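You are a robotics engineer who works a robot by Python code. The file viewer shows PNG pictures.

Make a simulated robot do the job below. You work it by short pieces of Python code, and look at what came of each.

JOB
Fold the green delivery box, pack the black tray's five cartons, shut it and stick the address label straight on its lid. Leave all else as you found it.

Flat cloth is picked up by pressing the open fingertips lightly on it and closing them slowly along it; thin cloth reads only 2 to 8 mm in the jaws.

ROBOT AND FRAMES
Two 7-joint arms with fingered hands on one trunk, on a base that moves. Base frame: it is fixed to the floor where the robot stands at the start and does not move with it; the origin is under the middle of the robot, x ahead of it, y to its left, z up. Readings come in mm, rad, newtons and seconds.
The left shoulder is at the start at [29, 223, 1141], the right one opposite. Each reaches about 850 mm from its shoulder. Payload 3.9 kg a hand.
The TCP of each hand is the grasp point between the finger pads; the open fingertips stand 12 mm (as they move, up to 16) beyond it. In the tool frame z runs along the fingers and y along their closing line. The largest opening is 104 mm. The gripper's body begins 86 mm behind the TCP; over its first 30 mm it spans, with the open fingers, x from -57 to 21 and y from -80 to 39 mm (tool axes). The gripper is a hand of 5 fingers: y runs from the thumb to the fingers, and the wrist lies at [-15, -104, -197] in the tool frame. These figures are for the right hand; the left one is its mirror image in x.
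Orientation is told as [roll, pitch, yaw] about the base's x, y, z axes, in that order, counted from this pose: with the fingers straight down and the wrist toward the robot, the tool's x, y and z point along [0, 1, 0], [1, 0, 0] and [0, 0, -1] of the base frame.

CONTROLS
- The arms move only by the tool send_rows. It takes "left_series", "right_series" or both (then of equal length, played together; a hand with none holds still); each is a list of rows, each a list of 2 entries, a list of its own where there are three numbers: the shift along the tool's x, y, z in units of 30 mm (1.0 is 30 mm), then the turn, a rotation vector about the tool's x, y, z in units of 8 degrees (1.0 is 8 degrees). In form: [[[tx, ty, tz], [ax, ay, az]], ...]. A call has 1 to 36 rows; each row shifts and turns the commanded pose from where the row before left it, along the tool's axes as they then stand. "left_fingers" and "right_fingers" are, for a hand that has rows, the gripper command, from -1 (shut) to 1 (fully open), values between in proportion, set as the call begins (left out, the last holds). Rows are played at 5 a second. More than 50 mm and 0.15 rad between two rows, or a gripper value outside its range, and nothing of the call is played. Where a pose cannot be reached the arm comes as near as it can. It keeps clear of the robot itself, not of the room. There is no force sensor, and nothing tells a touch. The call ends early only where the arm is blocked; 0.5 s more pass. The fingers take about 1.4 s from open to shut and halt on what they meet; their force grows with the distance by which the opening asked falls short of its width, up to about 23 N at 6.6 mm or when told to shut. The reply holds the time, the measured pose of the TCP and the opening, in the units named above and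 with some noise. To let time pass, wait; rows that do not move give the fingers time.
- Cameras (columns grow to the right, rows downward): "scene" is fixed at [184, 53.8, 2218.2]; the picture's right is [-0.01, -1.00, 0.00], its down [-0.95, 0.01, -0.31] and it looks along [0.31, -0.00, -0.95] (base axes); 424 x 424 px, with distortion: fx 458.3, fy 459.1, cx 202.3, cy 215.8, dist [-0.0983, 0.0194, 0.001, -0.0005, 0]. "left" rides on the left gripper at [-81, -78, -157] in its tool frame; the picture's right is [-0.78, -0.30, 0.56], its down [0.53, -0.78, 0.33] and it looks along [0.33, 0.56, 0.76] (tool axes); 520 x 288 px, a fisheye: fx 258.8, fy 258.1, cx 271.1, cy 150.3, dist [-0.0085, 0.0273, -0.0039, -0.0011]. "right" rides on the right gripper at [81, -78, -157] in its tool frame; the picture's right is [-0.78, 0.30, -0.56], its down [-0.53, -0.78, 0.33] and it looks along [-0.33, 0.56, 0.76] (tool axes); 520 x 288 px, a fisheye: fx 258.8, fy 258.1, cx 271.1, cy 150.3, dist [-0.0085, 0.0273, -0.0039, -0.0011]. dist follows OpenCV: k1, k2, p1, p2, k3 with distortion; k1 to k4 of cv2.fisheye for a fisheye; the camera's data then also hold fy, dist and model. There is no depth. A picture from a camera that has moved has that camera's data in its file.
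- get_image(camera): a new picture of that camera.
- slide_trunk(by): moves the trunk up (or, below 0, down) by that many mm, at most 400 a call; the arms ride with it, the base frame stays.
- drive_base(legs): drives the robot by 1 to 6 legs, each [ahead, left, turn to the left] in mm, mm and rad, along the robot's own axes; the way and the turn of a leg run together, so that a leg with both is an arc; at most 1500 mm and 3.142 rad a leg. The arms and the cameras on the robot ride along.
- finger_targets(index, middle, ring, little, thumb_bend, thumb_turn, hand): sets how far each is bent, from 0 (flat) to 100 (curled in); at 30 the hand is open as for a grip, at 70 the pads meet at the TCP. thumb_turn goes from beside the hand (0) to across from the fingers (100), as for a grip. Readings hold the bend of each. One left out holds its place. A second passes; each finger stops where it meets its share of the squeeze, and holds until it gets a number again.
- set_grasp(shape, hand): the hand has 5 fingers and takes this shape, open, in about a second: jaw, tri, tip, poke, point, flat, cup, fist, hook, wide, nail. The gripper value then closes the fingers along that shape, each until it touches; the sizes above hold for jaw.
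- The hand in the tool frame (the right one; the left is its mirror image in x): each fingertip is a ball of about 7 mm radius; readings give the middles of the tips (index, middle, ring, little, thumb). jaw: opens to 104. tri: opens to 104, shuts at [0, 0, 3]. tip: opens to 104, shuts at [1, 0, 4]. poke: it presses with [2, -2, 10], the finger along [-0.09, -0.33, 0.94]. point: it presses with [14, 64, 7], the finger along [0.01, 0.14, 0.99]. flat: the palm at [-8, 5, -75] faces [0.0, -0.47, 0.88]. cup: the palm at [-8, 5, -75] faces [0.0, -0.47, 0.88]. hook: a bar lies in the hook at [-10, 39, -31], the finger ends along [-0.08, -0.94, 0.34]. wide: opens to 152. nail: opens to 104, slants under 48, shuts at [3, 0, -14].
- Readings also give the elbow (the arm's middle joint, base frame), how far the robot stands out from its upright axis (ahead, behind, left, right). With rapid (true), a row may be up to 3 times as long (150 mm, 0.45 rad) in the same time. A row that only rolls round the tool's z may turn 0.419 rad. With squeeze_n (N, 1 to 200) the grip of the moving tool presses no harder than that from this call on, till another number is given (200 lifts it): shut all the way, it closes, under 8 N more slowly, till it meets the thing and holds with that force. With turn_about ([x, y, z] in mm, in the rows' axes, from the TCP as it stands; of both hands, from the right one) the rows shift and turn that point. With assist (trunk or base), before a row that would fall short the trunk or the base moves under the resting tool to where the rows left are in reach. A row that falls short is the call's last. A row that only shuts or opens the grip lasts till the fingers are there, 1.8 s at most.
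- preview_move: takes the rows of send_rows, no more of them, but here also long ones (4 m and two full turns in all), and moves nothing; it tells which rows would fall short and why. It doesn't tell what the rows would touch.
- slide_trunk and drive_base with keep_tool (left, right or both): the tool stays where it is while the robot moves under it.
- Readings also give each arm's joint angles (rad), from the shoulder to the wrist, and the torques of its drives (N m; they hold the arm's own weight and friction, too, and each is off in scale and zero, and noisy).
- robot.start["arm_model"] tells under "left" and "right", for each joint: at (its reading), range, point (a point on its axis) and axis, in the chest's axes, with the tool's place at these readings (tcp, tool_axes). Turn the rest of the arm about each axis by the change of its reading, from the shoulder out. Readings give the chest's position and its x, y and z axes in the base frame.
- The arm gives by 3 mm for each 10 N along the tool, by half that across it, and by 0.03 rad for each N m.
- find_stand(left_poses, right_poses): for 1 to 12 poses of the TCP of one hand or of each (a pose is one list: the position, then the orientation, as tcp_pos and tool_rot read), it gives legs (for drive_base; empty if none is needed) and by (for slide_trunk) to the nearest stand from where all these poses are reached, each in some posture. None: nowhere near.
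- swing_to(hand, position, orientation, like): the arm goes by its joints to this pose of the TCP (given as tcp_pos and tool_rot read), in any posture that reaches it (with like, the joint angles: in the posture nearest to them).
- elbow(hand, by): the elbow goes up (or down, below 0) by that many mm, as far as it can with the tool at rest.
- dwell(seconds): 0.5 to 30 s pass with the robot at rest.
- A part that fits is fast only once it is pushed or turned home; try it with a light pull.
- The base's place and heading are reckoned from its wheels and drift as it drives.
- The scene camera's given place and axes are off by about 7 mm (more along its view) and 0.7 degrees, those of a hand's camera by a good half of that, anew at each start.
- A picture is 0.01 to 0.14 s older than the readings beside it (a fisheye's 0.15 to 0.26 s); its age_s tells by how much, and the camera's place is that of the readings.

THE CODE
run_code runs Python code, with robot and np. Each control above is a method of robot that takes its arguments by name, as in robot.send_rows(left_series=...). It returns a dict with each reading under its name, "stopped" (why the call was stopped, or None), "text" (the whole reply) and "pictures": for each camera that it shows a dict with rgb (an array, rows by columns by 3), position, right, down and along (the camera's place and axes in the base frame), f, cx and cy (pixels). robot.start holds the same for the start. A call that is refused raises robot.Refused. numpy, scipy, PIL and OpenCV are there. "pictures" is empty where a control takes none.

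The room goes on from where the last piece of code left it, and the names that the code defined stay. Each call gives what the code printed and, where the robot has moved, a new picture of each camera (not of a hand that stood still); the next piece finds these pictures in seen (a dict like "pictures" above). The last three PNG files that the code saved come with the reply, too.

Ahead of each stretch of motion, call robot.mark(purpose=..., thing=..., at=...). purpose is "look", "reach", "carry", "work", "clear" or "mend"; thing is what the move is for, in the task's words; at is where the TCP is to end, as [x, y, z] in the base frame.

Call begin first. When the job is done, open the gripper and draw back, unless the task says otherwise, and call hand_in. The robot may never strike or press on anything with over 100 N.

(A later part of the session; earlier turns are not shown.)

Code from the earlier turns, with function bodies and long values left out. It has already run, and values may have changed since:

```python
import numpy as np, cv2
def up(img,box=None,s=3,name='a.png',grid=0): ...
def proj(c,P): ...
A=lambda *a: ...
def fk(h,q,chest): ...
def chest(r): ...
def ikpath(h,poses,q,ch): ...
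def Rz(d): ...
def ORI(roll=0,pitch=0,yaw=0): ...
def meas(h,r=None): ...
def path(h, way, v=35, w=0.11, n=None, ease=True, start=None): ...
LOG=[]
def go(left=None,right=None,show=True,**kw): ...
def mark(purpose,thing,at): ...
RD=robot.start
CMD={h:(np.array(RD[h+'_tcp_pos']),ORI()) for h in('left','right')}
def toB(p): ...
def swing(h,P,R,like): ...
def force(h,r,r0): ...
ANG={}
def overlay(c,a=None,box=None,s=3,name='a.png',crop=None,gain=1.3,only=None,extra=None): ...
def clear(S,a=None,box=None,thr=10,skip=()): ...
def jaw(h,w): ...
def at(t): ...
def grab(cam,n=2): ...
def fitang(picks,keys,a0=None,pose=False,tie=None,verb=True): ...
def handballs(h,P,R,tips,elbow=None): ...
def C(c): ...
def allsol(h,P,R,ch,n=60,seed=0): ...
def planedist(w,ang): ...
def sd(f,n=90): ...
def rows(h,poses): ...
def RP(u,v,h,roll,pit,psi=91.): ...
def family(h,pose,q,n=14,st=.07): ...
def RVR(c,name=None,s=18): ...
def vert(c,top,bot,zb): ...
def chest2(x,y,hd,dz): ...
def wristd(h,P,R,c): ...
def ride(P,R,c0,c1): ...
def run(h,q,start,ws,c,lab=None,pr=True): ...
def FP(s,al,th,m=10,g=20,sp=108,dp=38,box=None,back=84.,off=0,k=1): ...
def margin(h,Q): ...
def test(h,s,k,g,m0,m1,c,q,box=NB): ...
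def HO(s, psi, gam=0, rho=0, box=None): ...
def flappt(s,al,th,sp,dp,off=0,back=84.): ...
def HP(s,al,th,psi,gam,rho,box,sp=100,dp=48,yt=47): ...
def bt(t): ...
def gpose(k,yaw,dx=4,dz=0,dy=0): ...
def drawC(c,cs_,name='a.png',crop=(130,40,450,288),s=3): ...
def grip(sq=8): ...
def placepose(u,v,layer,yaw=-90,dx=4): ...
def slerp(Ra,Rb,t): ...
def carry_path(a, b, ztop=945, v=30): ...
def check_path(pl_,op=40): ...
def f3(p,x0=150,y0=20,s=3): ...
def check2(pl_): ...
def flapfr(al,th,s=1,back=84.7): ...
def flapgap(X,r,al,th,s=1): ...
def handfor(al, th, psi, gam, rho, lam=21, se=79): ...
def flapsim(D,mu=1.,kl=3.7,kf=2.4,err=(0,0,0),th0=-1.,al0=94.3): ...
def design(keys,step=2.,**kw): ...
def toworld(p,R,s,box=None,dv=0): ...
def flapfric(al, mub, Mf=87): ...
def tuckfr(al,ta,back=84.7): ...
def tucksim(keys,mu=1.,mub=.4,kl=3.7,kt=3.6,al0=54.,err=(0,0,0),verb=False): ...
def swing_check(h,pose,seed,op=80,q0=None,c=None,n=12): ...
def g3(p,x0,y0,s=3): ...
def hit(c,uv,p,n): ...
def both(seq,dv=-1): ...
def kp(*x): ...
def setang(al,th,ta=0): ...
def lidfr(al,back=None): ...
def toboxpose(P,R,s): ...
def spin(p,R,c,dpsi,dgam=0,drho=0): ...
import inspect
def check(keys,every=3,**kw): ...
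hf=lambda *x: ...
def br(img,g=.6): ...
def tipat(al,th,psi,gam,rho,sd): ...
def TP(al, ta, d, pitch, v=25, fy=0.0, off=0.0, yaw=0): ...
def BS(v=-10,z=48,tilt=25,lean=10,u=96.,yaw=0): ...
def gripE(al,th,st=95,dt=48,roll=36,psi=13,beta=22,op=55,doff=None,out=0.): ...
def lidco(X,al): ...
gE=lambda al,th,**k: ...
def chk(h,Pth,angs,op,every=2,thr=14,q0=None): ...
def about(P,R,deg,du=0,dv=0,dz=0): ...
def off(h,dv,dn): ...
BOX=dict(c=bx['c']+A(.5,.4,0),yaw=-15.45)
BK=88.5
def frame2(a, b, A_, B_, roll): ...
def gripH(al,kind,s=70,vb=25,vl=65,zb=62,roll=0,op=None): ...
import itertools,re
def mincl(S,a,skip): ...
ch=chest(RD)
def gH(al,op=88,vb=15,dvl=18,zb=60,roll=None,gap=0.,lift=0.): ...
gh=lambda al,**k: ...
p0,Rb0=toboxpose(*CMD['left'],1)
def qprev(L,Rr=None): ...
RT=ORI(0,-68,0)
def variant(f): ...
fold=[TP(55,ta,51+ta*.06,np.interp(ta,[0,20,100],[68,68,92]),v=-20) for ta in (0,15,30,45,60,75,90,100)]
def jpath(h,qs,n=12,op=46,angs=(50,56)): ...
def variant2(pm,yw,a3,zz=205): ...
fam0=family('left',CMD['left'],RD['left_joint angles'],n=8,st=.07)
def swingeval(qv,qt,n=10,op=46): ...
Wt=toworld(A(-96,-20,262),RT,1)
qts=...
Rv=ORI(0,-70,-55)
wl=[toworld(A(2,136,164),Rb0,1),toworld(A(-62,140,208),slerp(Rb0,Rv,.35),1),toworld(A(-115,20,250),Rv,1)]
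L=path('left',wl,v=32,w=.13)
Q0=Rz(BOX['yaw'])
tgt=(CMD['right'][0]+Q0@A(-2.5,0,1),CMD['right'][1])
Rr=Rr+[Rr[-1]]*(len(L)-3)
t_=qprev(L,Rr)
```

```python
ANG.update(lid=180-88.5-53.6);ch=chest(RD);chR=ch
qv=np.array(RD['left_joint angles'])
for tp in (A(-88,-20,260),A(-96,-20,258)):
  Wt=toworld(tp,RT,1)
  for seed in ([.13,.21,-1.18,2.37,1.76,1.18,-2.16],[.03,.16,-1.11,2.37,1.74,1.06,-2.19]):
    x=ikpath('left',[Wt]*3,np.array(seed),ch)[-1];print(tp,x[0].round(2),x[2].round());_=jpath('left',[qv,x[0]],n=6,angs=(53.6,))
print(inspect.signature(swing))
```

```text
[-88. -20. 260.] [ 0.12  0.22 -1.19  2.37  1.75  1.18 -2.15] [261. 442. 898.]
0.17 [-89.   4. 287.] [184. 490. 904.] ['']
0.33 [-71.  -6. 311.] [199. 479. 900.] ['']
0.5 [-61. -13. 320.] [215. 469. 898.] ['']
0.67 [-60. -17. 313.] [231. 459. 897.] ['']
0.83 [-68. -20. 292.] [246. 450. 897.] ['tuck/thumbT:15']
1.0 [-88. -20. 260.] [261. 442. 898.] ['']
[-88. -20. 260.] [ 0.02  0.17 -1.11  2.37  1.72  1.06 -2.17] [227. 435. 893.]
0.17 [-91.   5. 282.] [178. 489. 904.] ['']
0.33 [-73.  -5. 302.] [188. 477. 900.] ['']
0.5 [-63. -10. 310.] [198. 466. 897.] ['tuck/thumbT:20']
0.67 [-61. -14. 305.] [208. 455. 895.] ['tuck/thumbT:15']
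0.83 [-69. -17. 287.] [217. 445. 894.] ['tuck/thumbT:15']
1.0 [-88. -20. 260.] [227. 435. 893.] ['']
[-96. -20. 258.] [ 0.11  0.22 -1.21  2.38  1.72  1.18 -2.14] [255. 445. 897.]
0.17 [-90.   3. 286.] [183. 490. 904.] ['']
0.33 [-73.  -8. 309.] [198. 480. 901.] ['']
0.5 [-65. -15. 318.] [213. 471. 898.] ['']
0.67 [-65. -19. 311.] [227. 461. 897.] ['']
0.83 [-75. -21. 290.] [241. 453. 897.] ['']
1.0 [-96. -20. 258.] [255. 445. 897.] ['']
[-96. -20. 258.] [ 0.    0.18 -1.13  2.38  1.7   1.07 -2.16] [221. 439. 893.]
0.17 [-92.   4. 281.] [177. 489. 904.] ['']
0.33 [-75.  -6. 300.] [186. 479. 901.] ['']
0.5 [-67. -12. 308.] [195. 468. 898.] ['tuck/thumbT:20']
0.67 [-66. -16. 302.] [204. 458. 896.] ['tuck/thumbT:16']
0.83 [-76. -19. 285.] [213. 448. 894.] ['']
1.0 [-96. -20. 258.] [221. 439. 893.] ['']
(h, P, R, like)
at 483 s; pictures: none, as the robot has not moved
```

```python
Wt=toworld(A(-92,-20,258),RT,1);x=ikpath('left',[Wt]*3,np.array([.13,.21,-1.18,2.37,1.76,1.18,-2.16]),ch)[-1]
mark('reach','tuck flap of the green delivery box',Wt[0])
r=swing('left',Wt[0],Wt[1],[float(v) for v in x[0]])
cs=grab('scene',2);cl=grab('left',2);cr=grab('right',2)
overlay(cs,ANG,BOX,s=4,name='a.png',crop=(70,120,310,320));overlay(cl,ANG,BOX,s=2,name='b.png',gain=1.8);overlay(cr,ANG,BOX,s=2,name='c.png',gain=1.5)
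print(CMD['left'][0],meas('left')[0])
```

```text
t 486.4 stopped None
left tcp [ 478.9  112.5 1079.8] rpy [  0.3 -68.2 -15.9] err [-0.5 -0.7 -0.5] [ 0.  -0.3 -0.2] w 46.0 elbow [253.5, 442.7, 899.4]
   q [0.093, 0.227, -1.182, 2.382, 1.731, 1.155, -2.143] tau [4.49, -1.97, 1.0, 5.28, -0.89, -0.5, 0.1] bend [52.0, 52.0, 52.0, 52.0, 52.0, 100.0]
   tips [[-5.6, 29.0, 4.0], [11.3, 29.7, 4.2], [26.2, 30.5, 0.2], [42.3, 32.8, -11.6], [0.7, -30.8, 3.0]]
[ 479.35789015  113.22903561 1080.3       ] [ 478.9  112.5 1079.8]
at 486 s; pictures: scene, left, a.png, b.png, c.png
```

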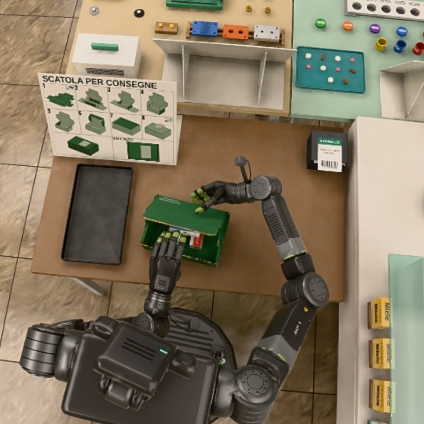

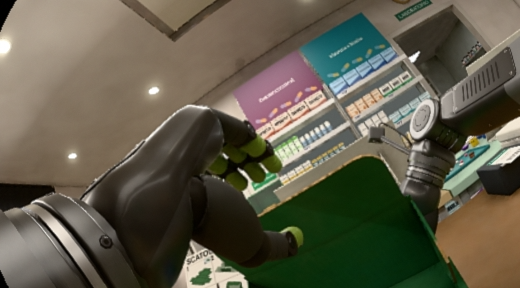

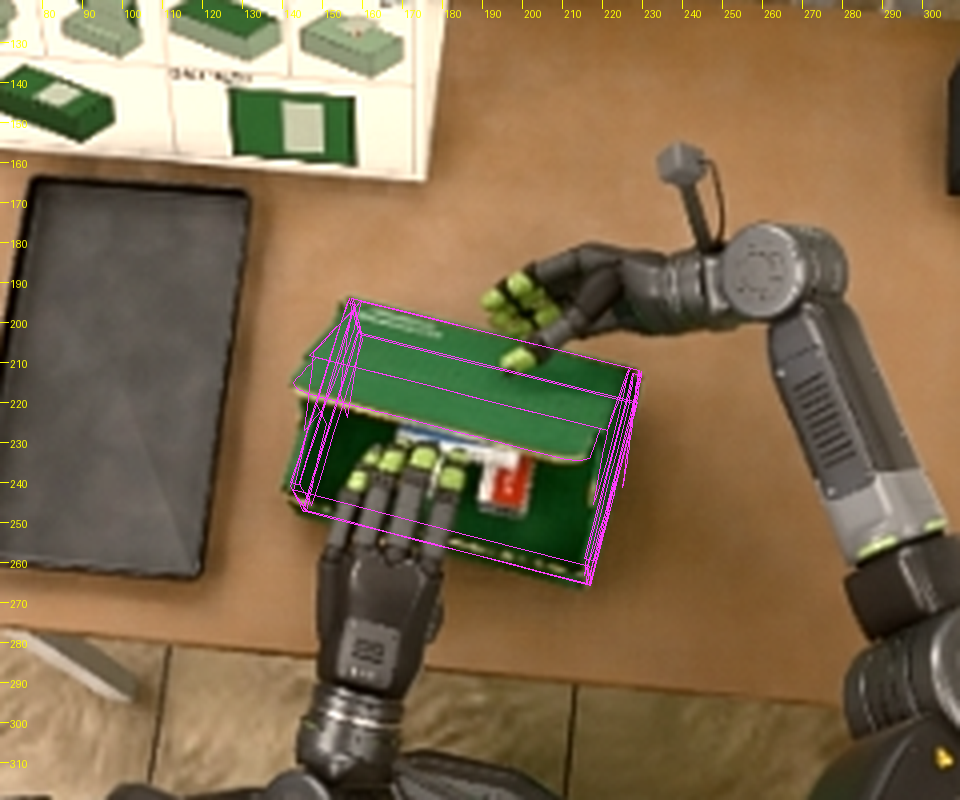

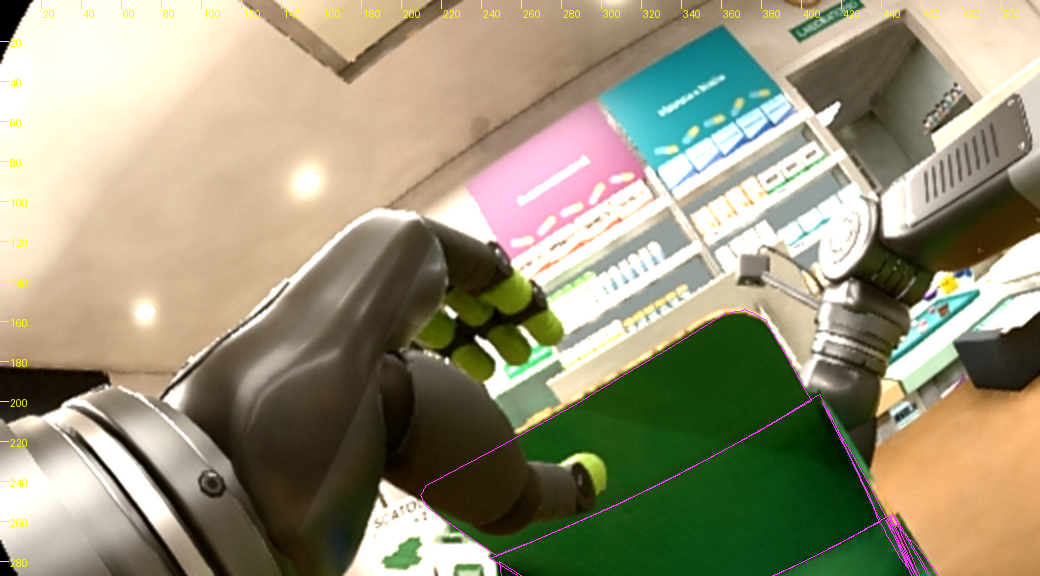

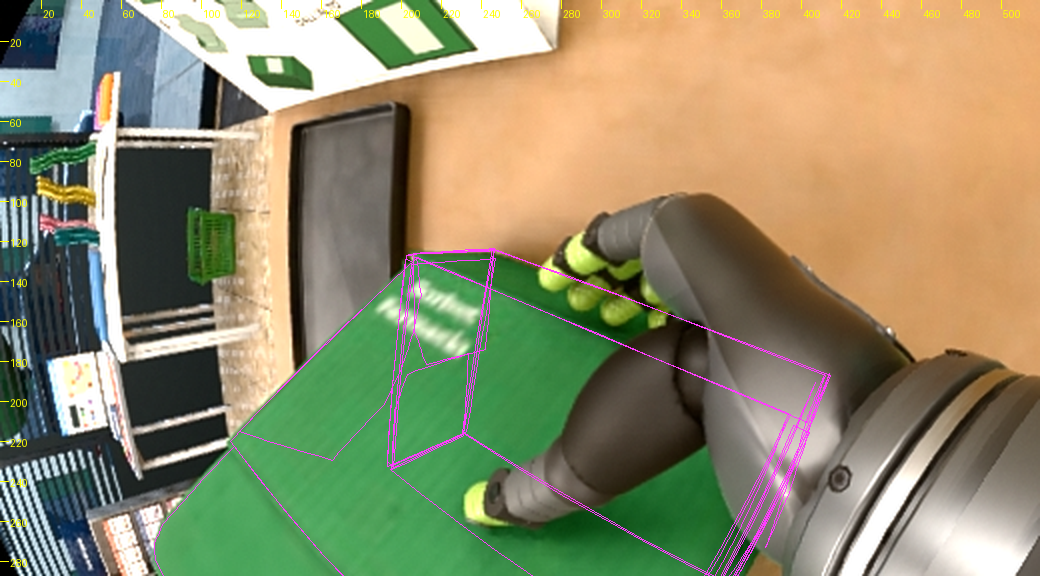

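```python
al0=53.2
app=[toworld(A(-68,-20,246),RT,1),TP(53.6,10,53,68,v=-20)]
La=path('left',app,v=14,w=.1);print(len(La),toB(La[-1][0]).round(1))
_=chk('left',La,ANG,46,1,thr=14)
pit=lambda ta:np.interp(ta,[10,40,100],[68,88,92])
fold=[TP(al0,ta,53,pit(ta),v=-20) for ta in (20,30,42,55,70,85,100)]
low=[TP(al,103,54,p,v=-20,fy=9,off=8.8) for al,p in ((46,82),(38,72),(30,62),(22,55),(17,52))]
F=path('left',fold+low,v=22,w=.14,start=La[-1]);print(len(F),qprev(La+F))
o=ikpath('left',La+fold+low,RD['left_joint angles'],ch)[len(La):]
for x,W,an in zip(o,fold+low,[(al0,t) for t in (20,30,42,55,70,85,100)]+[(a_,103) for a_ in (46,38,30,22,17)]):
    tips=jaw('left',3)
    if an[1]==103: tips[4]=jaw('left',70)[4]
    S=handballs('left',*W,tips,x[2])
    tb=min((round(np.hypot(max(391.6+.109*c[1]-c[0],0),max(c[2]-820.5,0))-r_),n_) for n_,c,r_ in S)
    print(an,toB(W[0]).round(),x[0].round(2),x[2].round(),clear(S,setang(an[0],88.5,an[1]),thr=10),tb)
```

```text
5 [-50.3 -20.  234.7]
l 0 [-85. -20. 255.] [ 0.1   0.22 -1.17  2.36  1.74  1.15 -2.13] 0.0 [256. 443. 897.]  
l 1 [-76. -20. 250.] [ 0.12  0.22 -1.15  2.33  1.76  1.14 -2.1 ] 0.0 [261. 444. 898.]  
l 2 [-65. -20. 245.] [ 0.13  0.23 -1.13  2.3   1.77  1.13 -2.08] 0.0 [266. 444. 899.] tuck/indexT:9 tuck/middleT:9 tuck/ringT:11 
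l 3 [-57. -20. 239.] [ 0.15  0.23 -1.12  2.27  1.78  1.12 -2.05] 0.0 [270. 445. 900.] tuck/indexT:7 tuck/middleT:7 tuck/ringT:7 tuck/index2:10 tuck/middle2:12 tuck/ring2:13 tuck/littleT:13 
l 4 [-50. -20. 235.] [ 0.15  0.24 -1.11  2.25  1.79  1.11 -2.03] 0.0 [273. 445. 901.] tuck/littleT:7 tuck/index2:8 tuck/ringT:8 tuck/indexT:9 tuck/middleT:9 tuck/ring2:10 tuck/middle2:11 tuck/little2:13 
14 every row is in reach
(53.2, 20) [-57. -20. 226.] [ 0.16  0.29 -1.16  2.18  1.59  1.12 -1.83] [277. 462. 904.] tuck/littleT:-1 tuck/thumbT:0 tuck/indexT:1 tuck/middleT:1 tuck/ringT:1 tuck/little2:2 tuck/index2:3 tuck/ring2:4 tuck/middle2:6 tuck/thumb:6 (125, 'fore')
(53.2, 30) [-62. -20. 218.] [ 0.18  0.33 -1.21  2.09  1.42  1.16 -1.65] [286. 472. 908.] tuck/littleT:0 tuck/thumbT:0 tuck/indexT:1 tuck/middleT:1 tuck/ringT:1 tuck/index2:3 tuck/little2:3 tuck/ring2:5 tuck/thumb:5 tuck/middle2:7 (120, 'fore')
(53.2, 42) [-65. -20. 207.] [ 0.22  0.35 -1.26  1.97  1.26  1.24 -1.49] [296. 476. 912.] tuck/indexT:1 tuck/middleT:1 tuck/ringT:1 tuck/littleT:1 tuck/thumbT:1 tuck/index2:4 tuck/little2:5 tuck/thumb:5 tuck/ring2:6 tuck/middle2:7 (101, 'wrist')
(53.2, 55) [-66. -20. 195.] [ 0.22  0.35 -1.28  1.93  1.23  1.27 -1.44] [296. 476. 912.] tuck/indexT:1 tuck/middleT:1 tuck/thumbT:1 tuck/ringT:2 tuck/thumb:3 tuck/littleT:5 tuck/index2:6 tuck/little2:8 tuck/middle2:9 tuck/ring2:9 (89, 'wrist')
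(53.2, 70) [-64. -20. 181.] [ 0.22  0.34 -1.29  1.86  1.2   1.3  -1.38] [297. 475. 912.] tuck/thumbT:0 tuck/thumb:0 tuck/indexT:1 tuck/middleT:1 tuck/ringT:3 tuck/index2:7 tuck/littleT:8 tuck/middle2:10 (73, 'wrist')
(53.2, 85) [-58. -20. 168.] [ 0.24  0.34 -1.29  1.8   1.18  1.33 -1.33] [300. 471. 912.] tuck/thumb:-4 tuck/thumbT:-1 tuck/indexT:0 tuck/middleT:0 tuck/ringT:3 tuck/index2:7 tuck/middle2:9 (56, 'wrist')
(53.2, 100) [-49. -20. 157.] [ 0.25  0.32 -1.29  1.73  1.16  1.35 -1.27] [305. 466. 912.] tuck/thumb:-8 tuck/indexT:-2 tuck/middleT:-2 tuck/thumbT:-2 tuck/ringT:2 tuck/index2:7 tuck/middle2:8 (39, 'wrist')
(46, 103) [-65. -20. 135.] [ 0.18  0.34 -1.29  1.83  1.28  1.29 -1.38] [283. 477. 909.] tuck/indexT:0 tuck/middleT:0 tuck/ringT:5 tuck/index2:9 tuck/middle2:9 front/thumb:10 (60, 'wrist')
(38, 103) [-74. -20. 116.] [ 0.12  0.35 -1.27  1.92  1.44  1.24 -1.5 ] [266. 484. 907.] front/thumbT:-3 tuck/middleT:0 tuck/indexT:1 front/thumb:5 tuck/ringT:5 tuck/middle2:7 tuck/index2:8 (69, 'thumbT')
(30, 103) [-80. -20.  97.] [ 0.08  0.35 -1.25  1.99  1.62  1.22 -1.63] [254. 486. 905.] tuck/indexT:1 tuck/middleT:1 tuck/ringT:4 tuck/middle2:5 tuck/index2:7 tuck/ring2:9 (52, 'thumbT')
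(22, 103) [-83. -20.  76.] [ 0.06  0.34 -1.23  2.02  1.74  1.21 -1.7 ] [248. 485. 904.] front/indexT:-1 front/middleT:-1 front/ringT:0 tuck/indexT:1 tuck/middleT:1 tuck/middle2:2 front/index2:4 tuck/ringT:4 tuck/index2:5 front/middle2:7 tuck/ring2:7 front/ring2:8 tuck/middle1:8 front/littleT:9 (34, 'thumbT')
(17, 103) [-83. -20.  63.] [ 0.05  0.34 -1.21  2.01  1.8   1.2  -1.72] [246. 484. 904.] front/index2:-7 front/ring2:-5 front/ringT:-5 front/indexT:-3 front/middle2:-3 front/middleT:-3 front/littleT:-2 tuck/indexT:1 tuck/middle2:1 tuck/middleT:1 tuck/middle1:2 tuck/ringT:3 tuck/index2:4 front/little2:5 tuck/ring2:5 lid/middle1:7 lid/middle2:8 (22, 'thumbT')
at 486 s; pictures: scene
```

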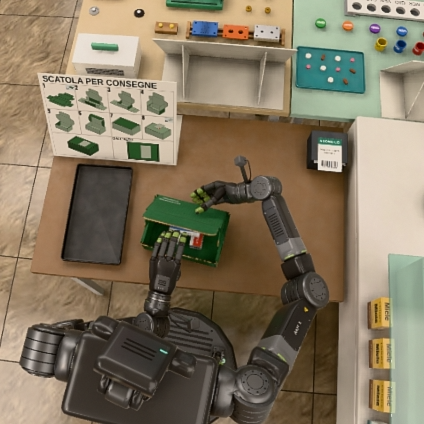

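```python
mark('reach','tuck flap of the green delivery box',La[-1][0])
r=go(left=La,show=False)
r=go(left=[CMD['left']],left_fingers=-1,squeeze_n=14)
cs=grab('scene',2);cl=grab('left',2);cr=grab('right',2);a=setang(53.2,88.5,12)
overlay(cs,a,BOX,s=4,name='a.png',crop=(70,120,310,320));overlay(cl,a,BOX,s=2,name='b.png',gain=1.8);overlay(cr,a,BOX,s=2,name='c.png',gain=1.5)
```

```text
t 490.2 stopped None
left tcp [ 519.4  102.3 1056.9] rpy [  0.5 -68.1 -16.2] err [-0.1  0.2 -0.1] [ 0.2 -0.1 -0.2] w 6.0 elbow [272.7, 445.9, 903.0]
   q [0.152, 0.244, -1.1, 2.265, 1.792, 1.105, -2.032] tau [6.52, -2.48, 1.4, 6.57, -1.0, -0.48, 0.05] bend [69.0, 68.0, 67.0, 63.0, 72.0, 100.0]
   tips [[-6.0, 11.0, 2.1], [12.1, 8.5, 4.3], [27.4, 12.0, 0.2], [43.2, 18.0, -11.6], [-0.3, -5.9, 1.9]]
at 490 s; pictures: scene, left, a.png, b.png, c.png
```

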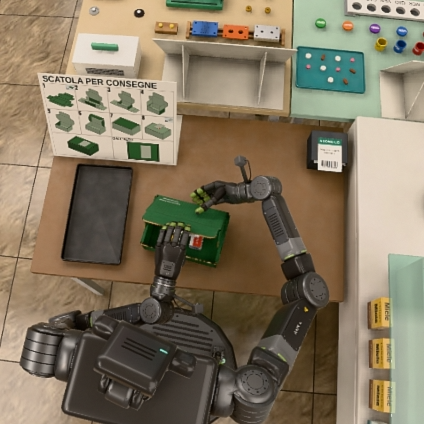

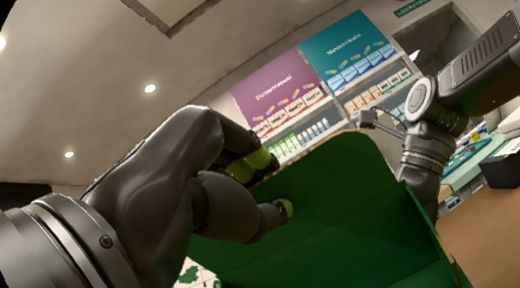

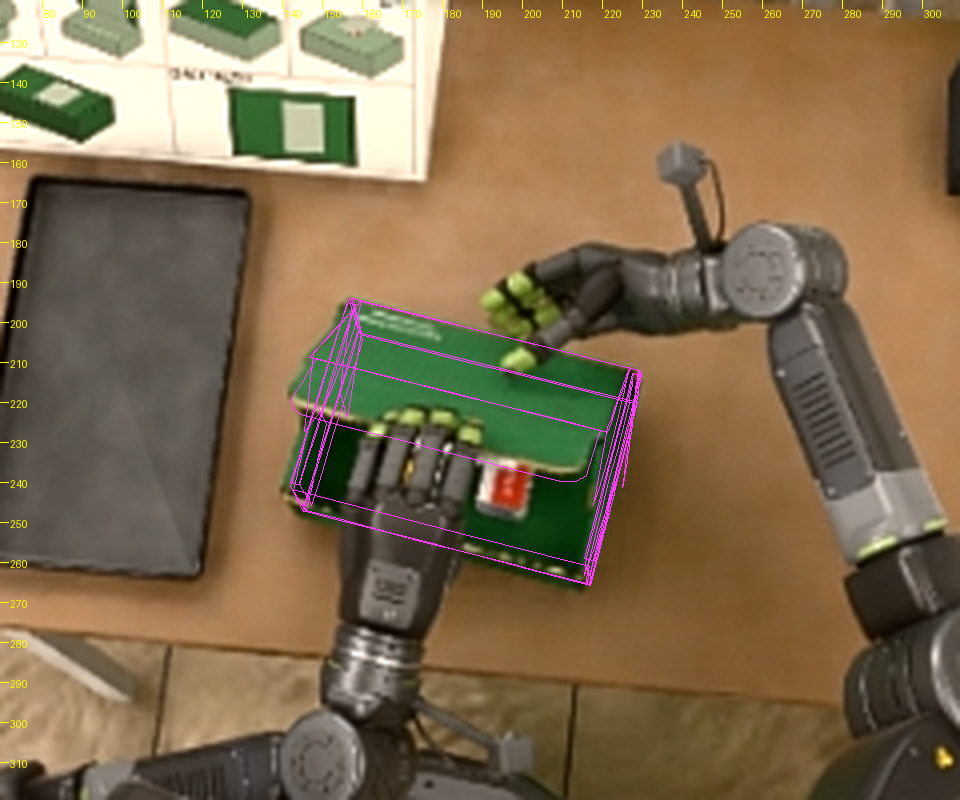

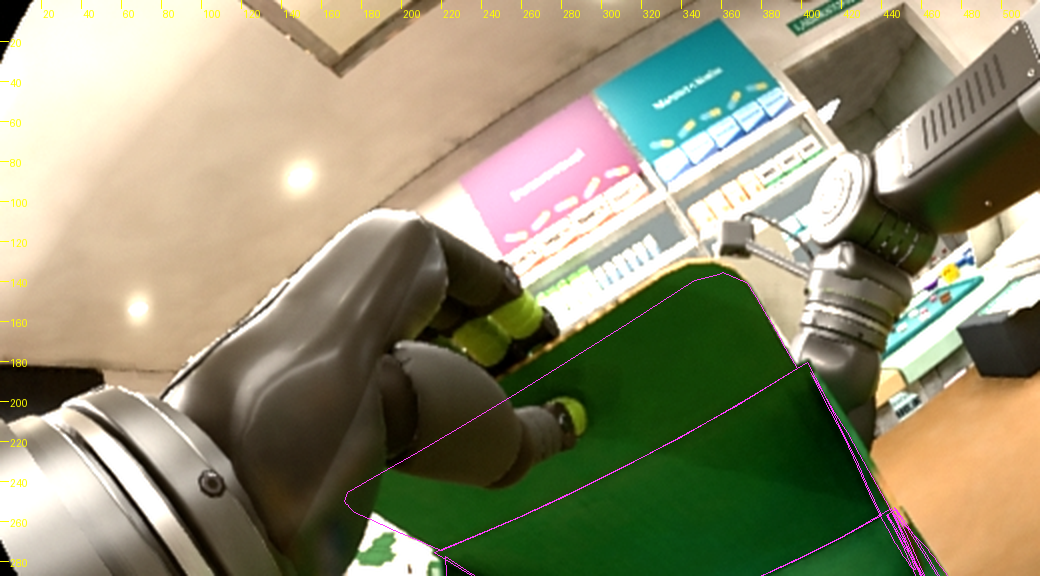

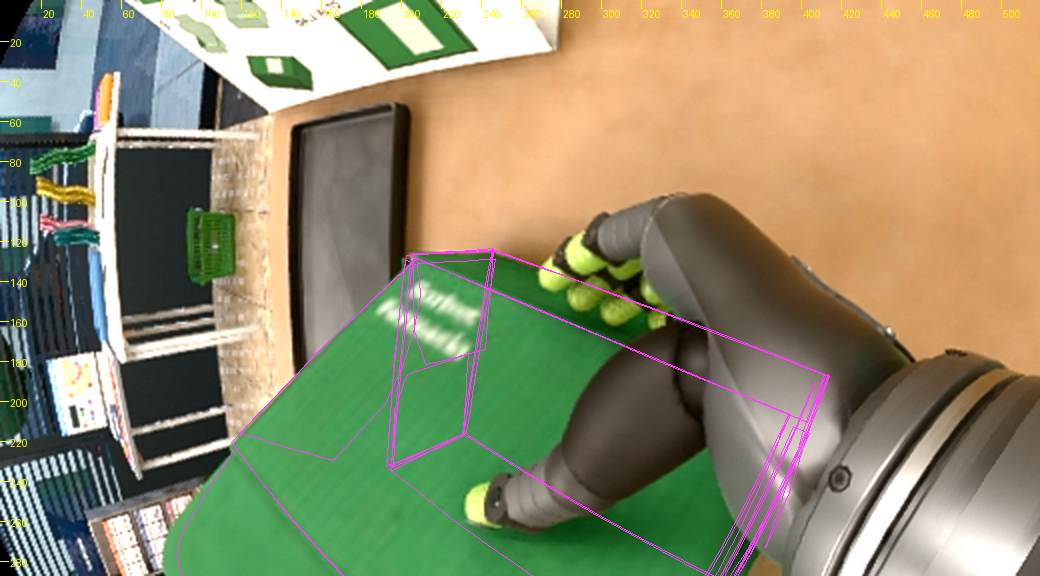

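```python
fold=[TP(52.6,ta,52,pit(ta),v=-20,fy=2.3) for ta in (18,30,42,56)]
F=path('left',fold,v=8,w=.07);print(len(F),qprev(F))
mark('work','tuck flap of the green delivery box',F[-1][0])
r=go(left=F)
cs=grab('scene',2);cl=grab('left',2);cr=grab('right',2);a=setang(52.6,88.5,56)
overlay(cs,a,BOX,s=4,name='a.png',crop=(70,120,310,320));overlay(cl,a,BOX,s=2,name='b.png',gain=1.8);overlay(cr,a,BOX,s=2,name='c.png',gain=1.5)
```

```text
9 every row is in reach
t 492.5 stopped None
left tcp [ 499.7  107.7 1015.8] rpy [ 21.5 -89.3 -37.1] err [-4.5  1.4  3.6] [ 0.2 -0.3 -0.1] w 6.5 elbow [281.2, 476.4, 907.7]
   q [0.168, 0.346, -1.237, 1.937, 1.185, 1.23, -1.428] tau [4.89, 0.52, 3.11, 2.21, 1.48, 0.03, 0.06] bend [68.0, 68.0, 67.0, 64.0, 73.0, 100.0]
   tips [[-6.1, 12.1, 2.5], [9.8, 9.4, 4.3], [27.1, 11.8, -0.2], [42.0, 17.0, -12.2], [-1.5, -2.0, 0.6]]
at 493 s; pictures: scene, left, a.png, b.png, c.png
```

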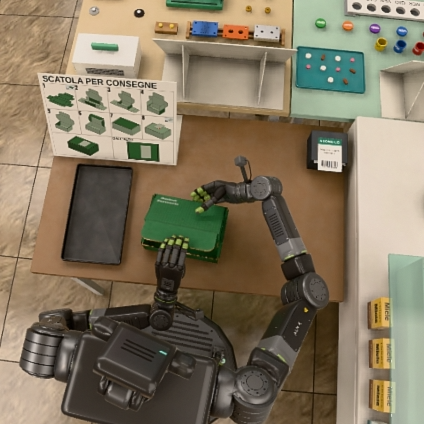

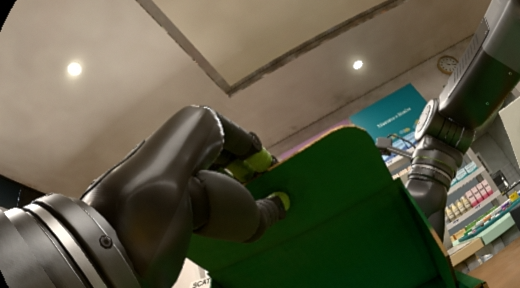

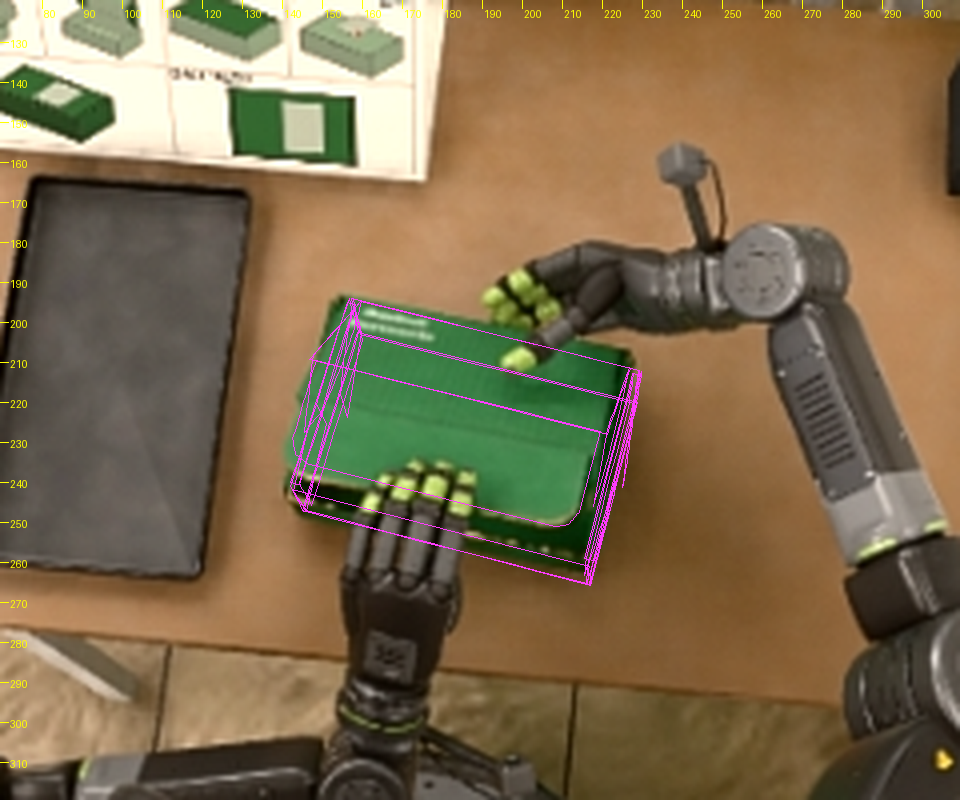

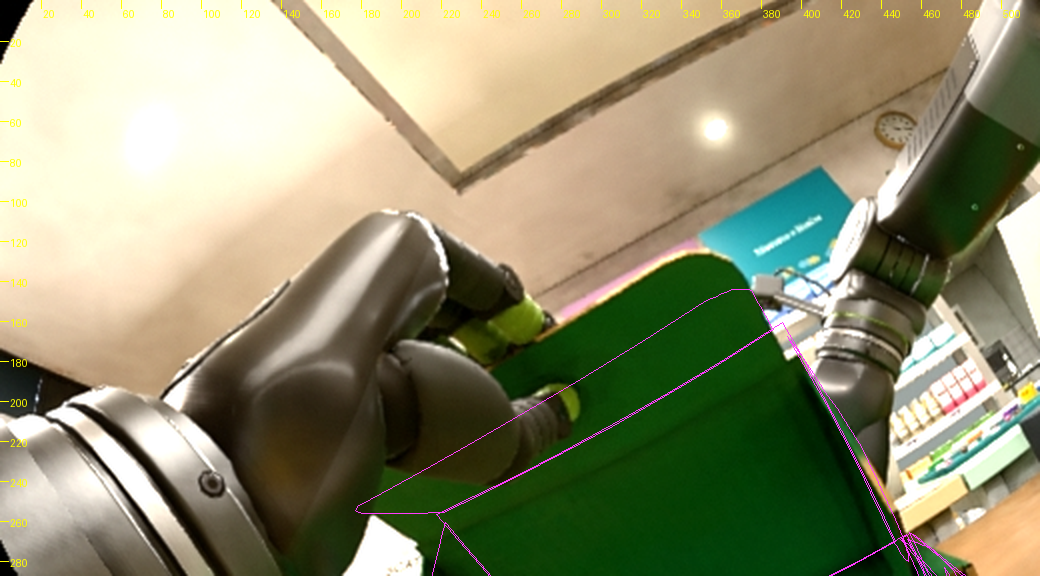

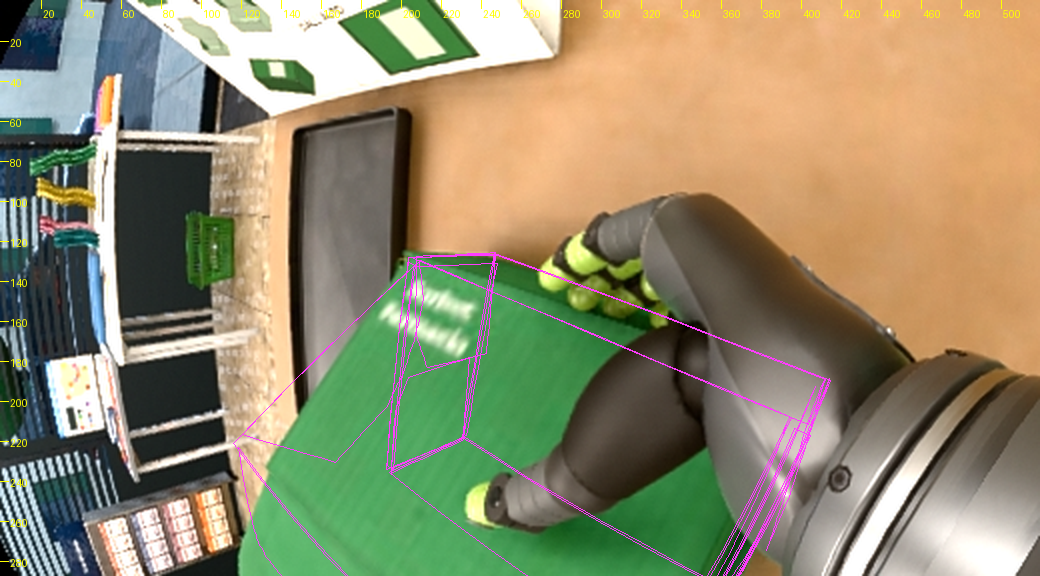

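```python
up(br(cl['rgb'],.5),(280,110,520,288),4,'a.png',20);up(br(cr['rgb'],.7),(100,110,400,288),3,'b.png',20);up(br(cs['rgb']),(130,185,245,275),8,'c.png',10)
print(type(LOG),len(LOG))
print(RD['left_joint torques'],RD['right_joint torques'],RD['right_tcp_pos'],CMD['right'][0],RD['right_fingertips'])
```

```text
<class 'list'> 200
[4.89, 0.52, 3.11, 2.21, 1.48, 0.03, 0.06] [15.02, 1.28, 4.79, 4.83, 1.34, -1.1, 0.13] [634.9, 74.0, 943.3] [632.77658561  76.64805275 943.75929596] [[6.3, 50.7, 3.5], [-11.4, 50.4, 4.4], [-26.5, 54.0, -1.0], [-42.7, 52.5, -15.9], [-0.1, -52.1, 3.4]]
at 493 s; pictures: a.png, b.png, c.png
```

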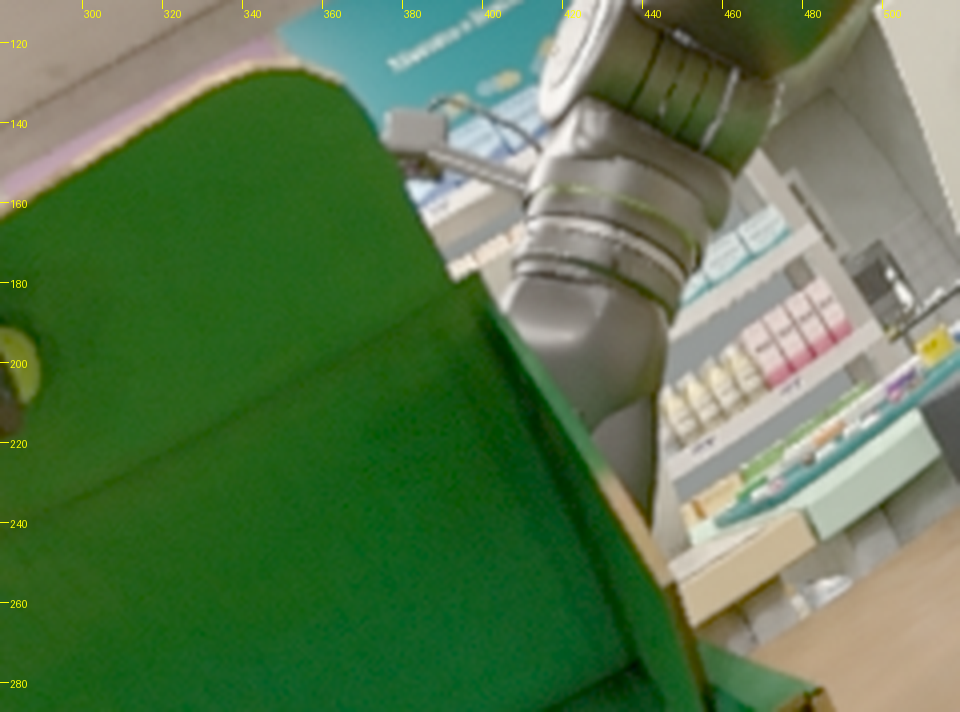

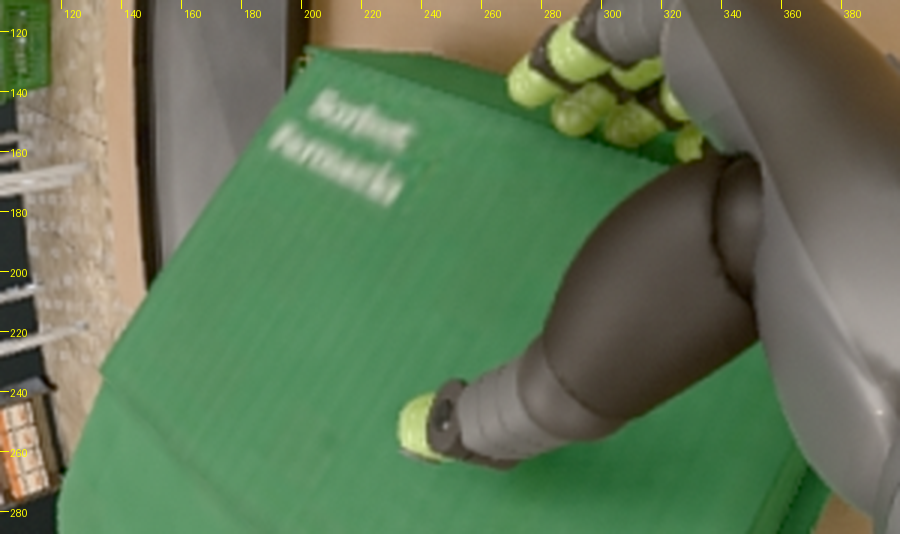

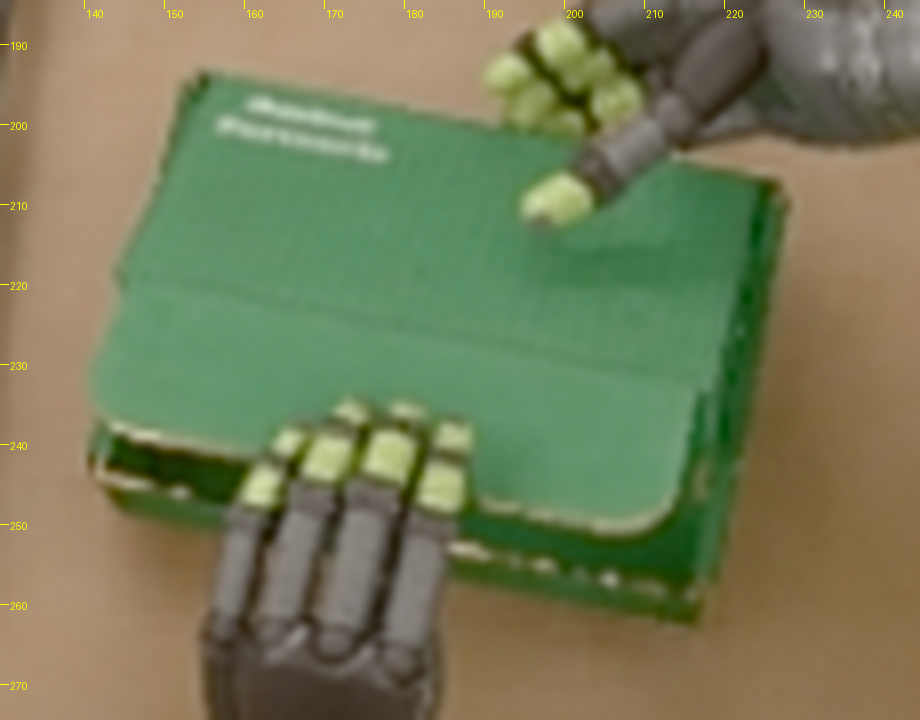

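```python
pk=[(cl,(398.5,177),'lid',302,-107),(cl,(446.5,255),'flapR',271,-175),(cl,(439,275),'lid',155.5,-105.5),(cl,(484,283),'front',-154.5,-114),
    (cr,(133,233.5),'lid',302,107),(cr,(201,125.5),'back',155,114),
    (cs,(141,243),'front',-154.5,114),(cs,(216.5,259),'front',-154.5,-114),(cs,(144,219),'lid',302,107),(cs,(154.5,193.3),'back',155,114),(cs,(227,207.5),'back',155,-114)]
a,bx=fitang(pk,['lid','back'],a0=setang(43,88.5,15),pose=True);print(bx,180-a['back']-a['lid'])
# tuck angle from its free edge in the left picture
def tuckres(ta,a,bx,pts,c):
    global BK
    old=BK;BK=a['back'];O,et,no=tuckfr(180-a['back']-a['lid'],ta);BK=old
    E=np.array([bx['c']+Rz(bx['yaw'])@(O+72*et+A(0,v,0)) for v in np.linspace(-85,85,171)]);uv=np.array([proj(C(c),e) for e in E]).reshape(-1,2)
    return [round(np.linalg.norm(uv-p,axis=1).min(),1) for p in pts]
for ta in (5,10,15,20,25,30): print(ta,tuckres(ta,a,bx,[(300,149.5),(325,133.5)],cl),tuckres(ta,a,bx,[(150,239),(200,249.3)],cs))
a['tuck']=15
overlay(cs,a,bx,s=4,name='a.png',crop=(70,120,310,320));overlay(cl,a,bx,s=2,name='b.png',gain=1.8);overlay(cr,a,bx,s=2,name='c.png',gain=1.5)
print([ (x['time']) for x in LOG[-5:]])
print('F right',force('right',RD,LOG[-4]),force('right',RD,LOG[-2]))
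for h in ('left','right'):
    S=handballs(h,*meas(h),np.array(RD[h+'_fingertips']));print(h,clear(S,a,bx,thr=6))
```

```text
{'lid': 55.0, 'back': 83.4} [0.5 2.1 4.3] res [ 2.3  1.5  0.3 -1.8 -0.5 -1.3 -1.9  3.5  1.  -1.   0.4  2.2  2.2  1.8
  2.  -0.6  1.5 -0.5  0.4  0.8  0.7 -0.8]
{'c': array([574.37221477, 109.9053043 , 822.3       ]), 'yaw': np.float64(-11.127453726758027)} 41.54523934221045
5 [np.float64(4.4), np.float64(3.8)] [np.float64(3.4), np.float64(4.7)]
10 [np.float64(1.0), np.float64(0.5)] [np.float64(1.6), np.float64(2.9)]
15 [np.float64(3.7), np.float64(4.3)] [np.float64(0.1), np.float64(1.3)]
20 [np.float64(9.0), np.float64(9.8)] [np.float64(1.4), np.float64(0.1)]
25 [np.float64(15.4), np.float64(16.3)] [np.float64(2.6), np.float64(1.3)]
30 [np.float64(22.7), np.float64(23.8)] [np.float64(3.7), np.float64(2.4)]
[482.6, 486.4, 487.8, 490.2, 492.5]
F right [-6.5 -1.4  1. ] [-6.7 -1.   0.5]
left tuck/middleT:-2 tuck/little2:-2 tuck/thumbT:-2 tuck/indexT:-1 tuck/ringT:-1 tuck/littleT:-1 tuck/index2:0 tuck/ring2:1 tuck/middle2:2 tuck/thumb:5
right back/middleT:-2 back/ringT:-2 back/littleT:-2 lid/middleT:-2 back/little2:-1 back/little1:2 lid/little1:2 lid/little2:2 back/ring2:3 lid/ringT:4 back/middle2:6 lid/middle2:6 lid/ring2:6
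at 493 s; pictures: a.png, b.png, c.png
```

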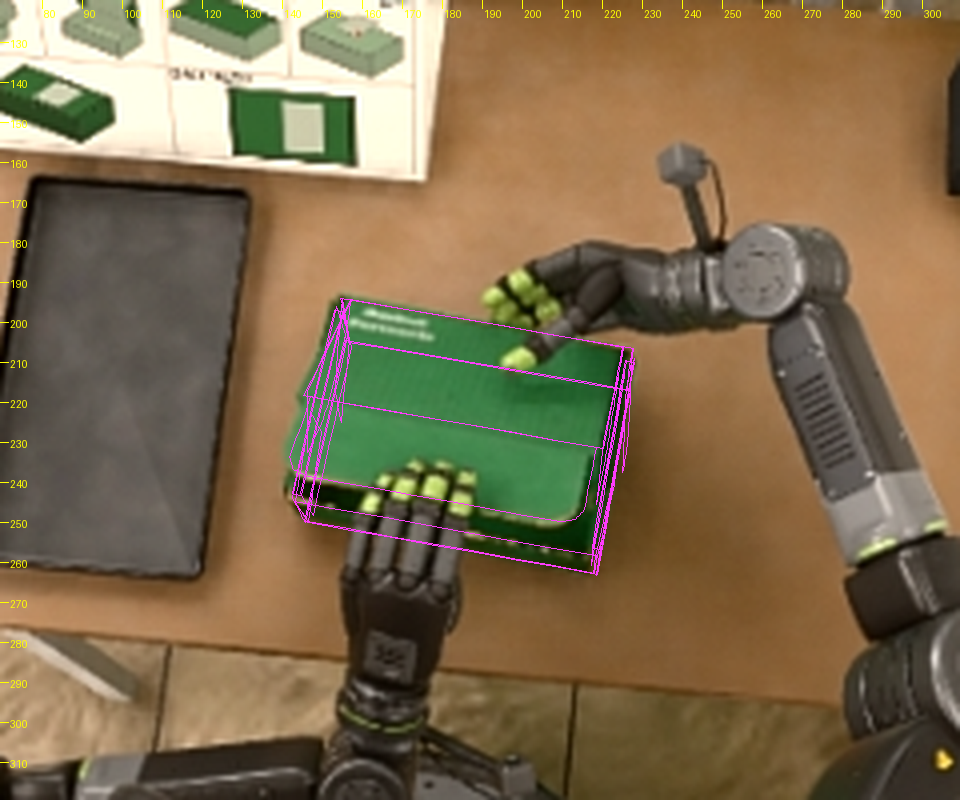

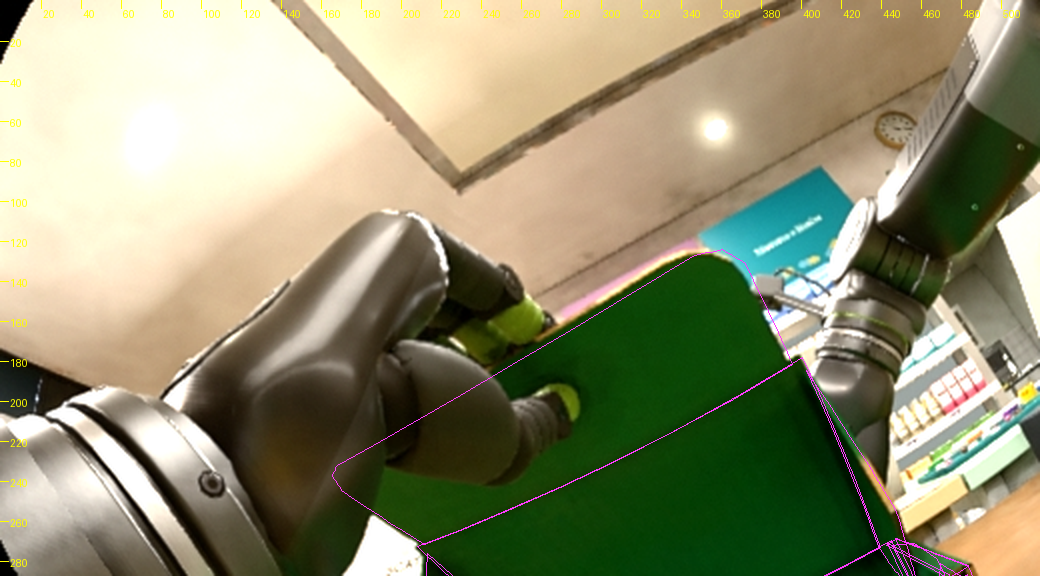

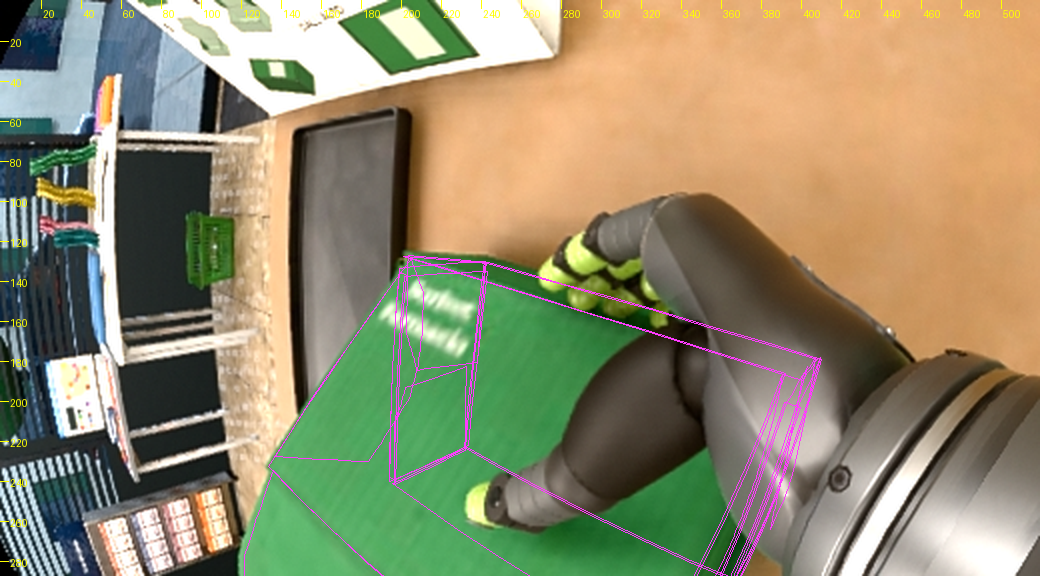

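```python
BOX=dict(c=bx['c']+A(0,.5,0),yaw=-11.4);BK=84.;ANG.update(back=84,lid=54.5,tuck=13)
H=lidfr(50)[0]
def pinchpt(W,fy=4.): return toB(W[0]+W[1]@A(0,fy,2.5))
pm=pinchpt(meas('left'));pc=pinchpt(CMD['left']);print(pm.round(1),pc.round(1),np.hypot(*(pm-H)[[0,2]]).round(1),np.hypot(*(pc-H)[[0,2]]).round(1))
O,et,no=tuckfr(41.5,13);print('d',(pm-O)@et,'off',(pm-O)@no)
def TP2(al,ta,d,pitch,v,fy=4.,pre=0.,yaw=-2.,off=0.,fz=2.5):
    O,et,no=tuckfr(al,ta);H=lidfr(al)[0];R=ORI(0,-pitch,yaw);x=O+d*et+off*no;c=(H-x)/np.linalg.norm(H-x)
    p=x+pre*c+A(0,v,0)-R@A(0,fy,fz)
    return BOX['c']+Rz(BOX['yaw'])@p,Rz(BOX['yaw'])@R
dd=float((pm-O)@et)
fold=[TP2(49,48,dd,89,pm[1]+2,pre=4),TP2(53,62,dd,90,pm[1]+4,pre=4)]
for W in fold: x=pinchpt(W);print(x.round(1),np.hypot(*(x-H)[[0,2]]).round(1))
F=path('left',fold,v=4,w=.05);print(len(F),qprev(F))
```

```text
[-70.1 -17.6 197.5] [-65.4 -18.  193.9] 195.5 189.6
d 49.80785201915125 off -2.015722510949419
[-58.4 -15.6 187.5] 180.1
[-49.8 -13.6 185.2] 172.0
6 every row is in reach
at 493 s; pictures: scene
```

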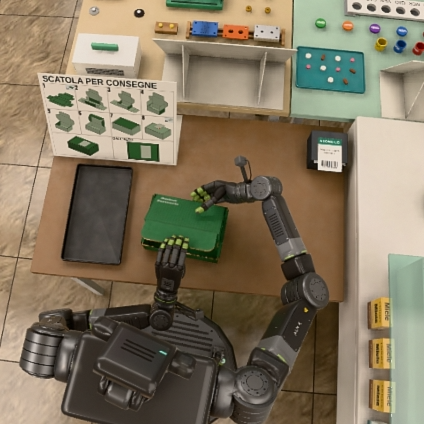

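```python
r0=RD
mark('work','tuck flap of the green delivery box',F[-1][0])
r=go(left=F);print('F right',force('right',RD,LOG[-5]),RD['right_tcp_pos'])
cs=grab('scene',2);cl=grab('left',2);cr=grab('right',2);a=setang(53,88.5,62)
overlay(cs,a,BOX,s=4,name='a.png',crop=(70,120,310,320));overlay(cl,a,BOX,s=2,name='b.png',gain=1.8);overlay(cr,a,BOX,s=2,name='c.png',gain=1.5)
```

```text
t 494.3 stopped None
left tcp [ 517.6  108.1 1005.4] rpy [ 160.8  -89.4 -174.5] err [-2.8  0.6  1.9] [ 0.1 -0.6 -0.4] w 4.6 elbow [291.7, 471.8, 909.4]
   q [0.202, 0.332, -1.234, 1.855, 1.178, 1.278, -1.382] tau [6.69, -0.68, 3.42, 2.96, 1.14, 0.11, -0.12] bend [68.0, 66.0, 67.0, 66.0, 72.0, 100.0]
   tips [[-6.1, 12.1, 2.5], [10.8, 11.9, 5.4], [28.0, 12.1, -0.3], [42.6, 15.3, -12.8], [-1.5, -2.0, 0.6]]
F right [-8.7 -1.3  1.5] [635.6, 72.8, 943.9]
at 494 s; pictures: scene, right, left, a.png, b.png, c.png
```

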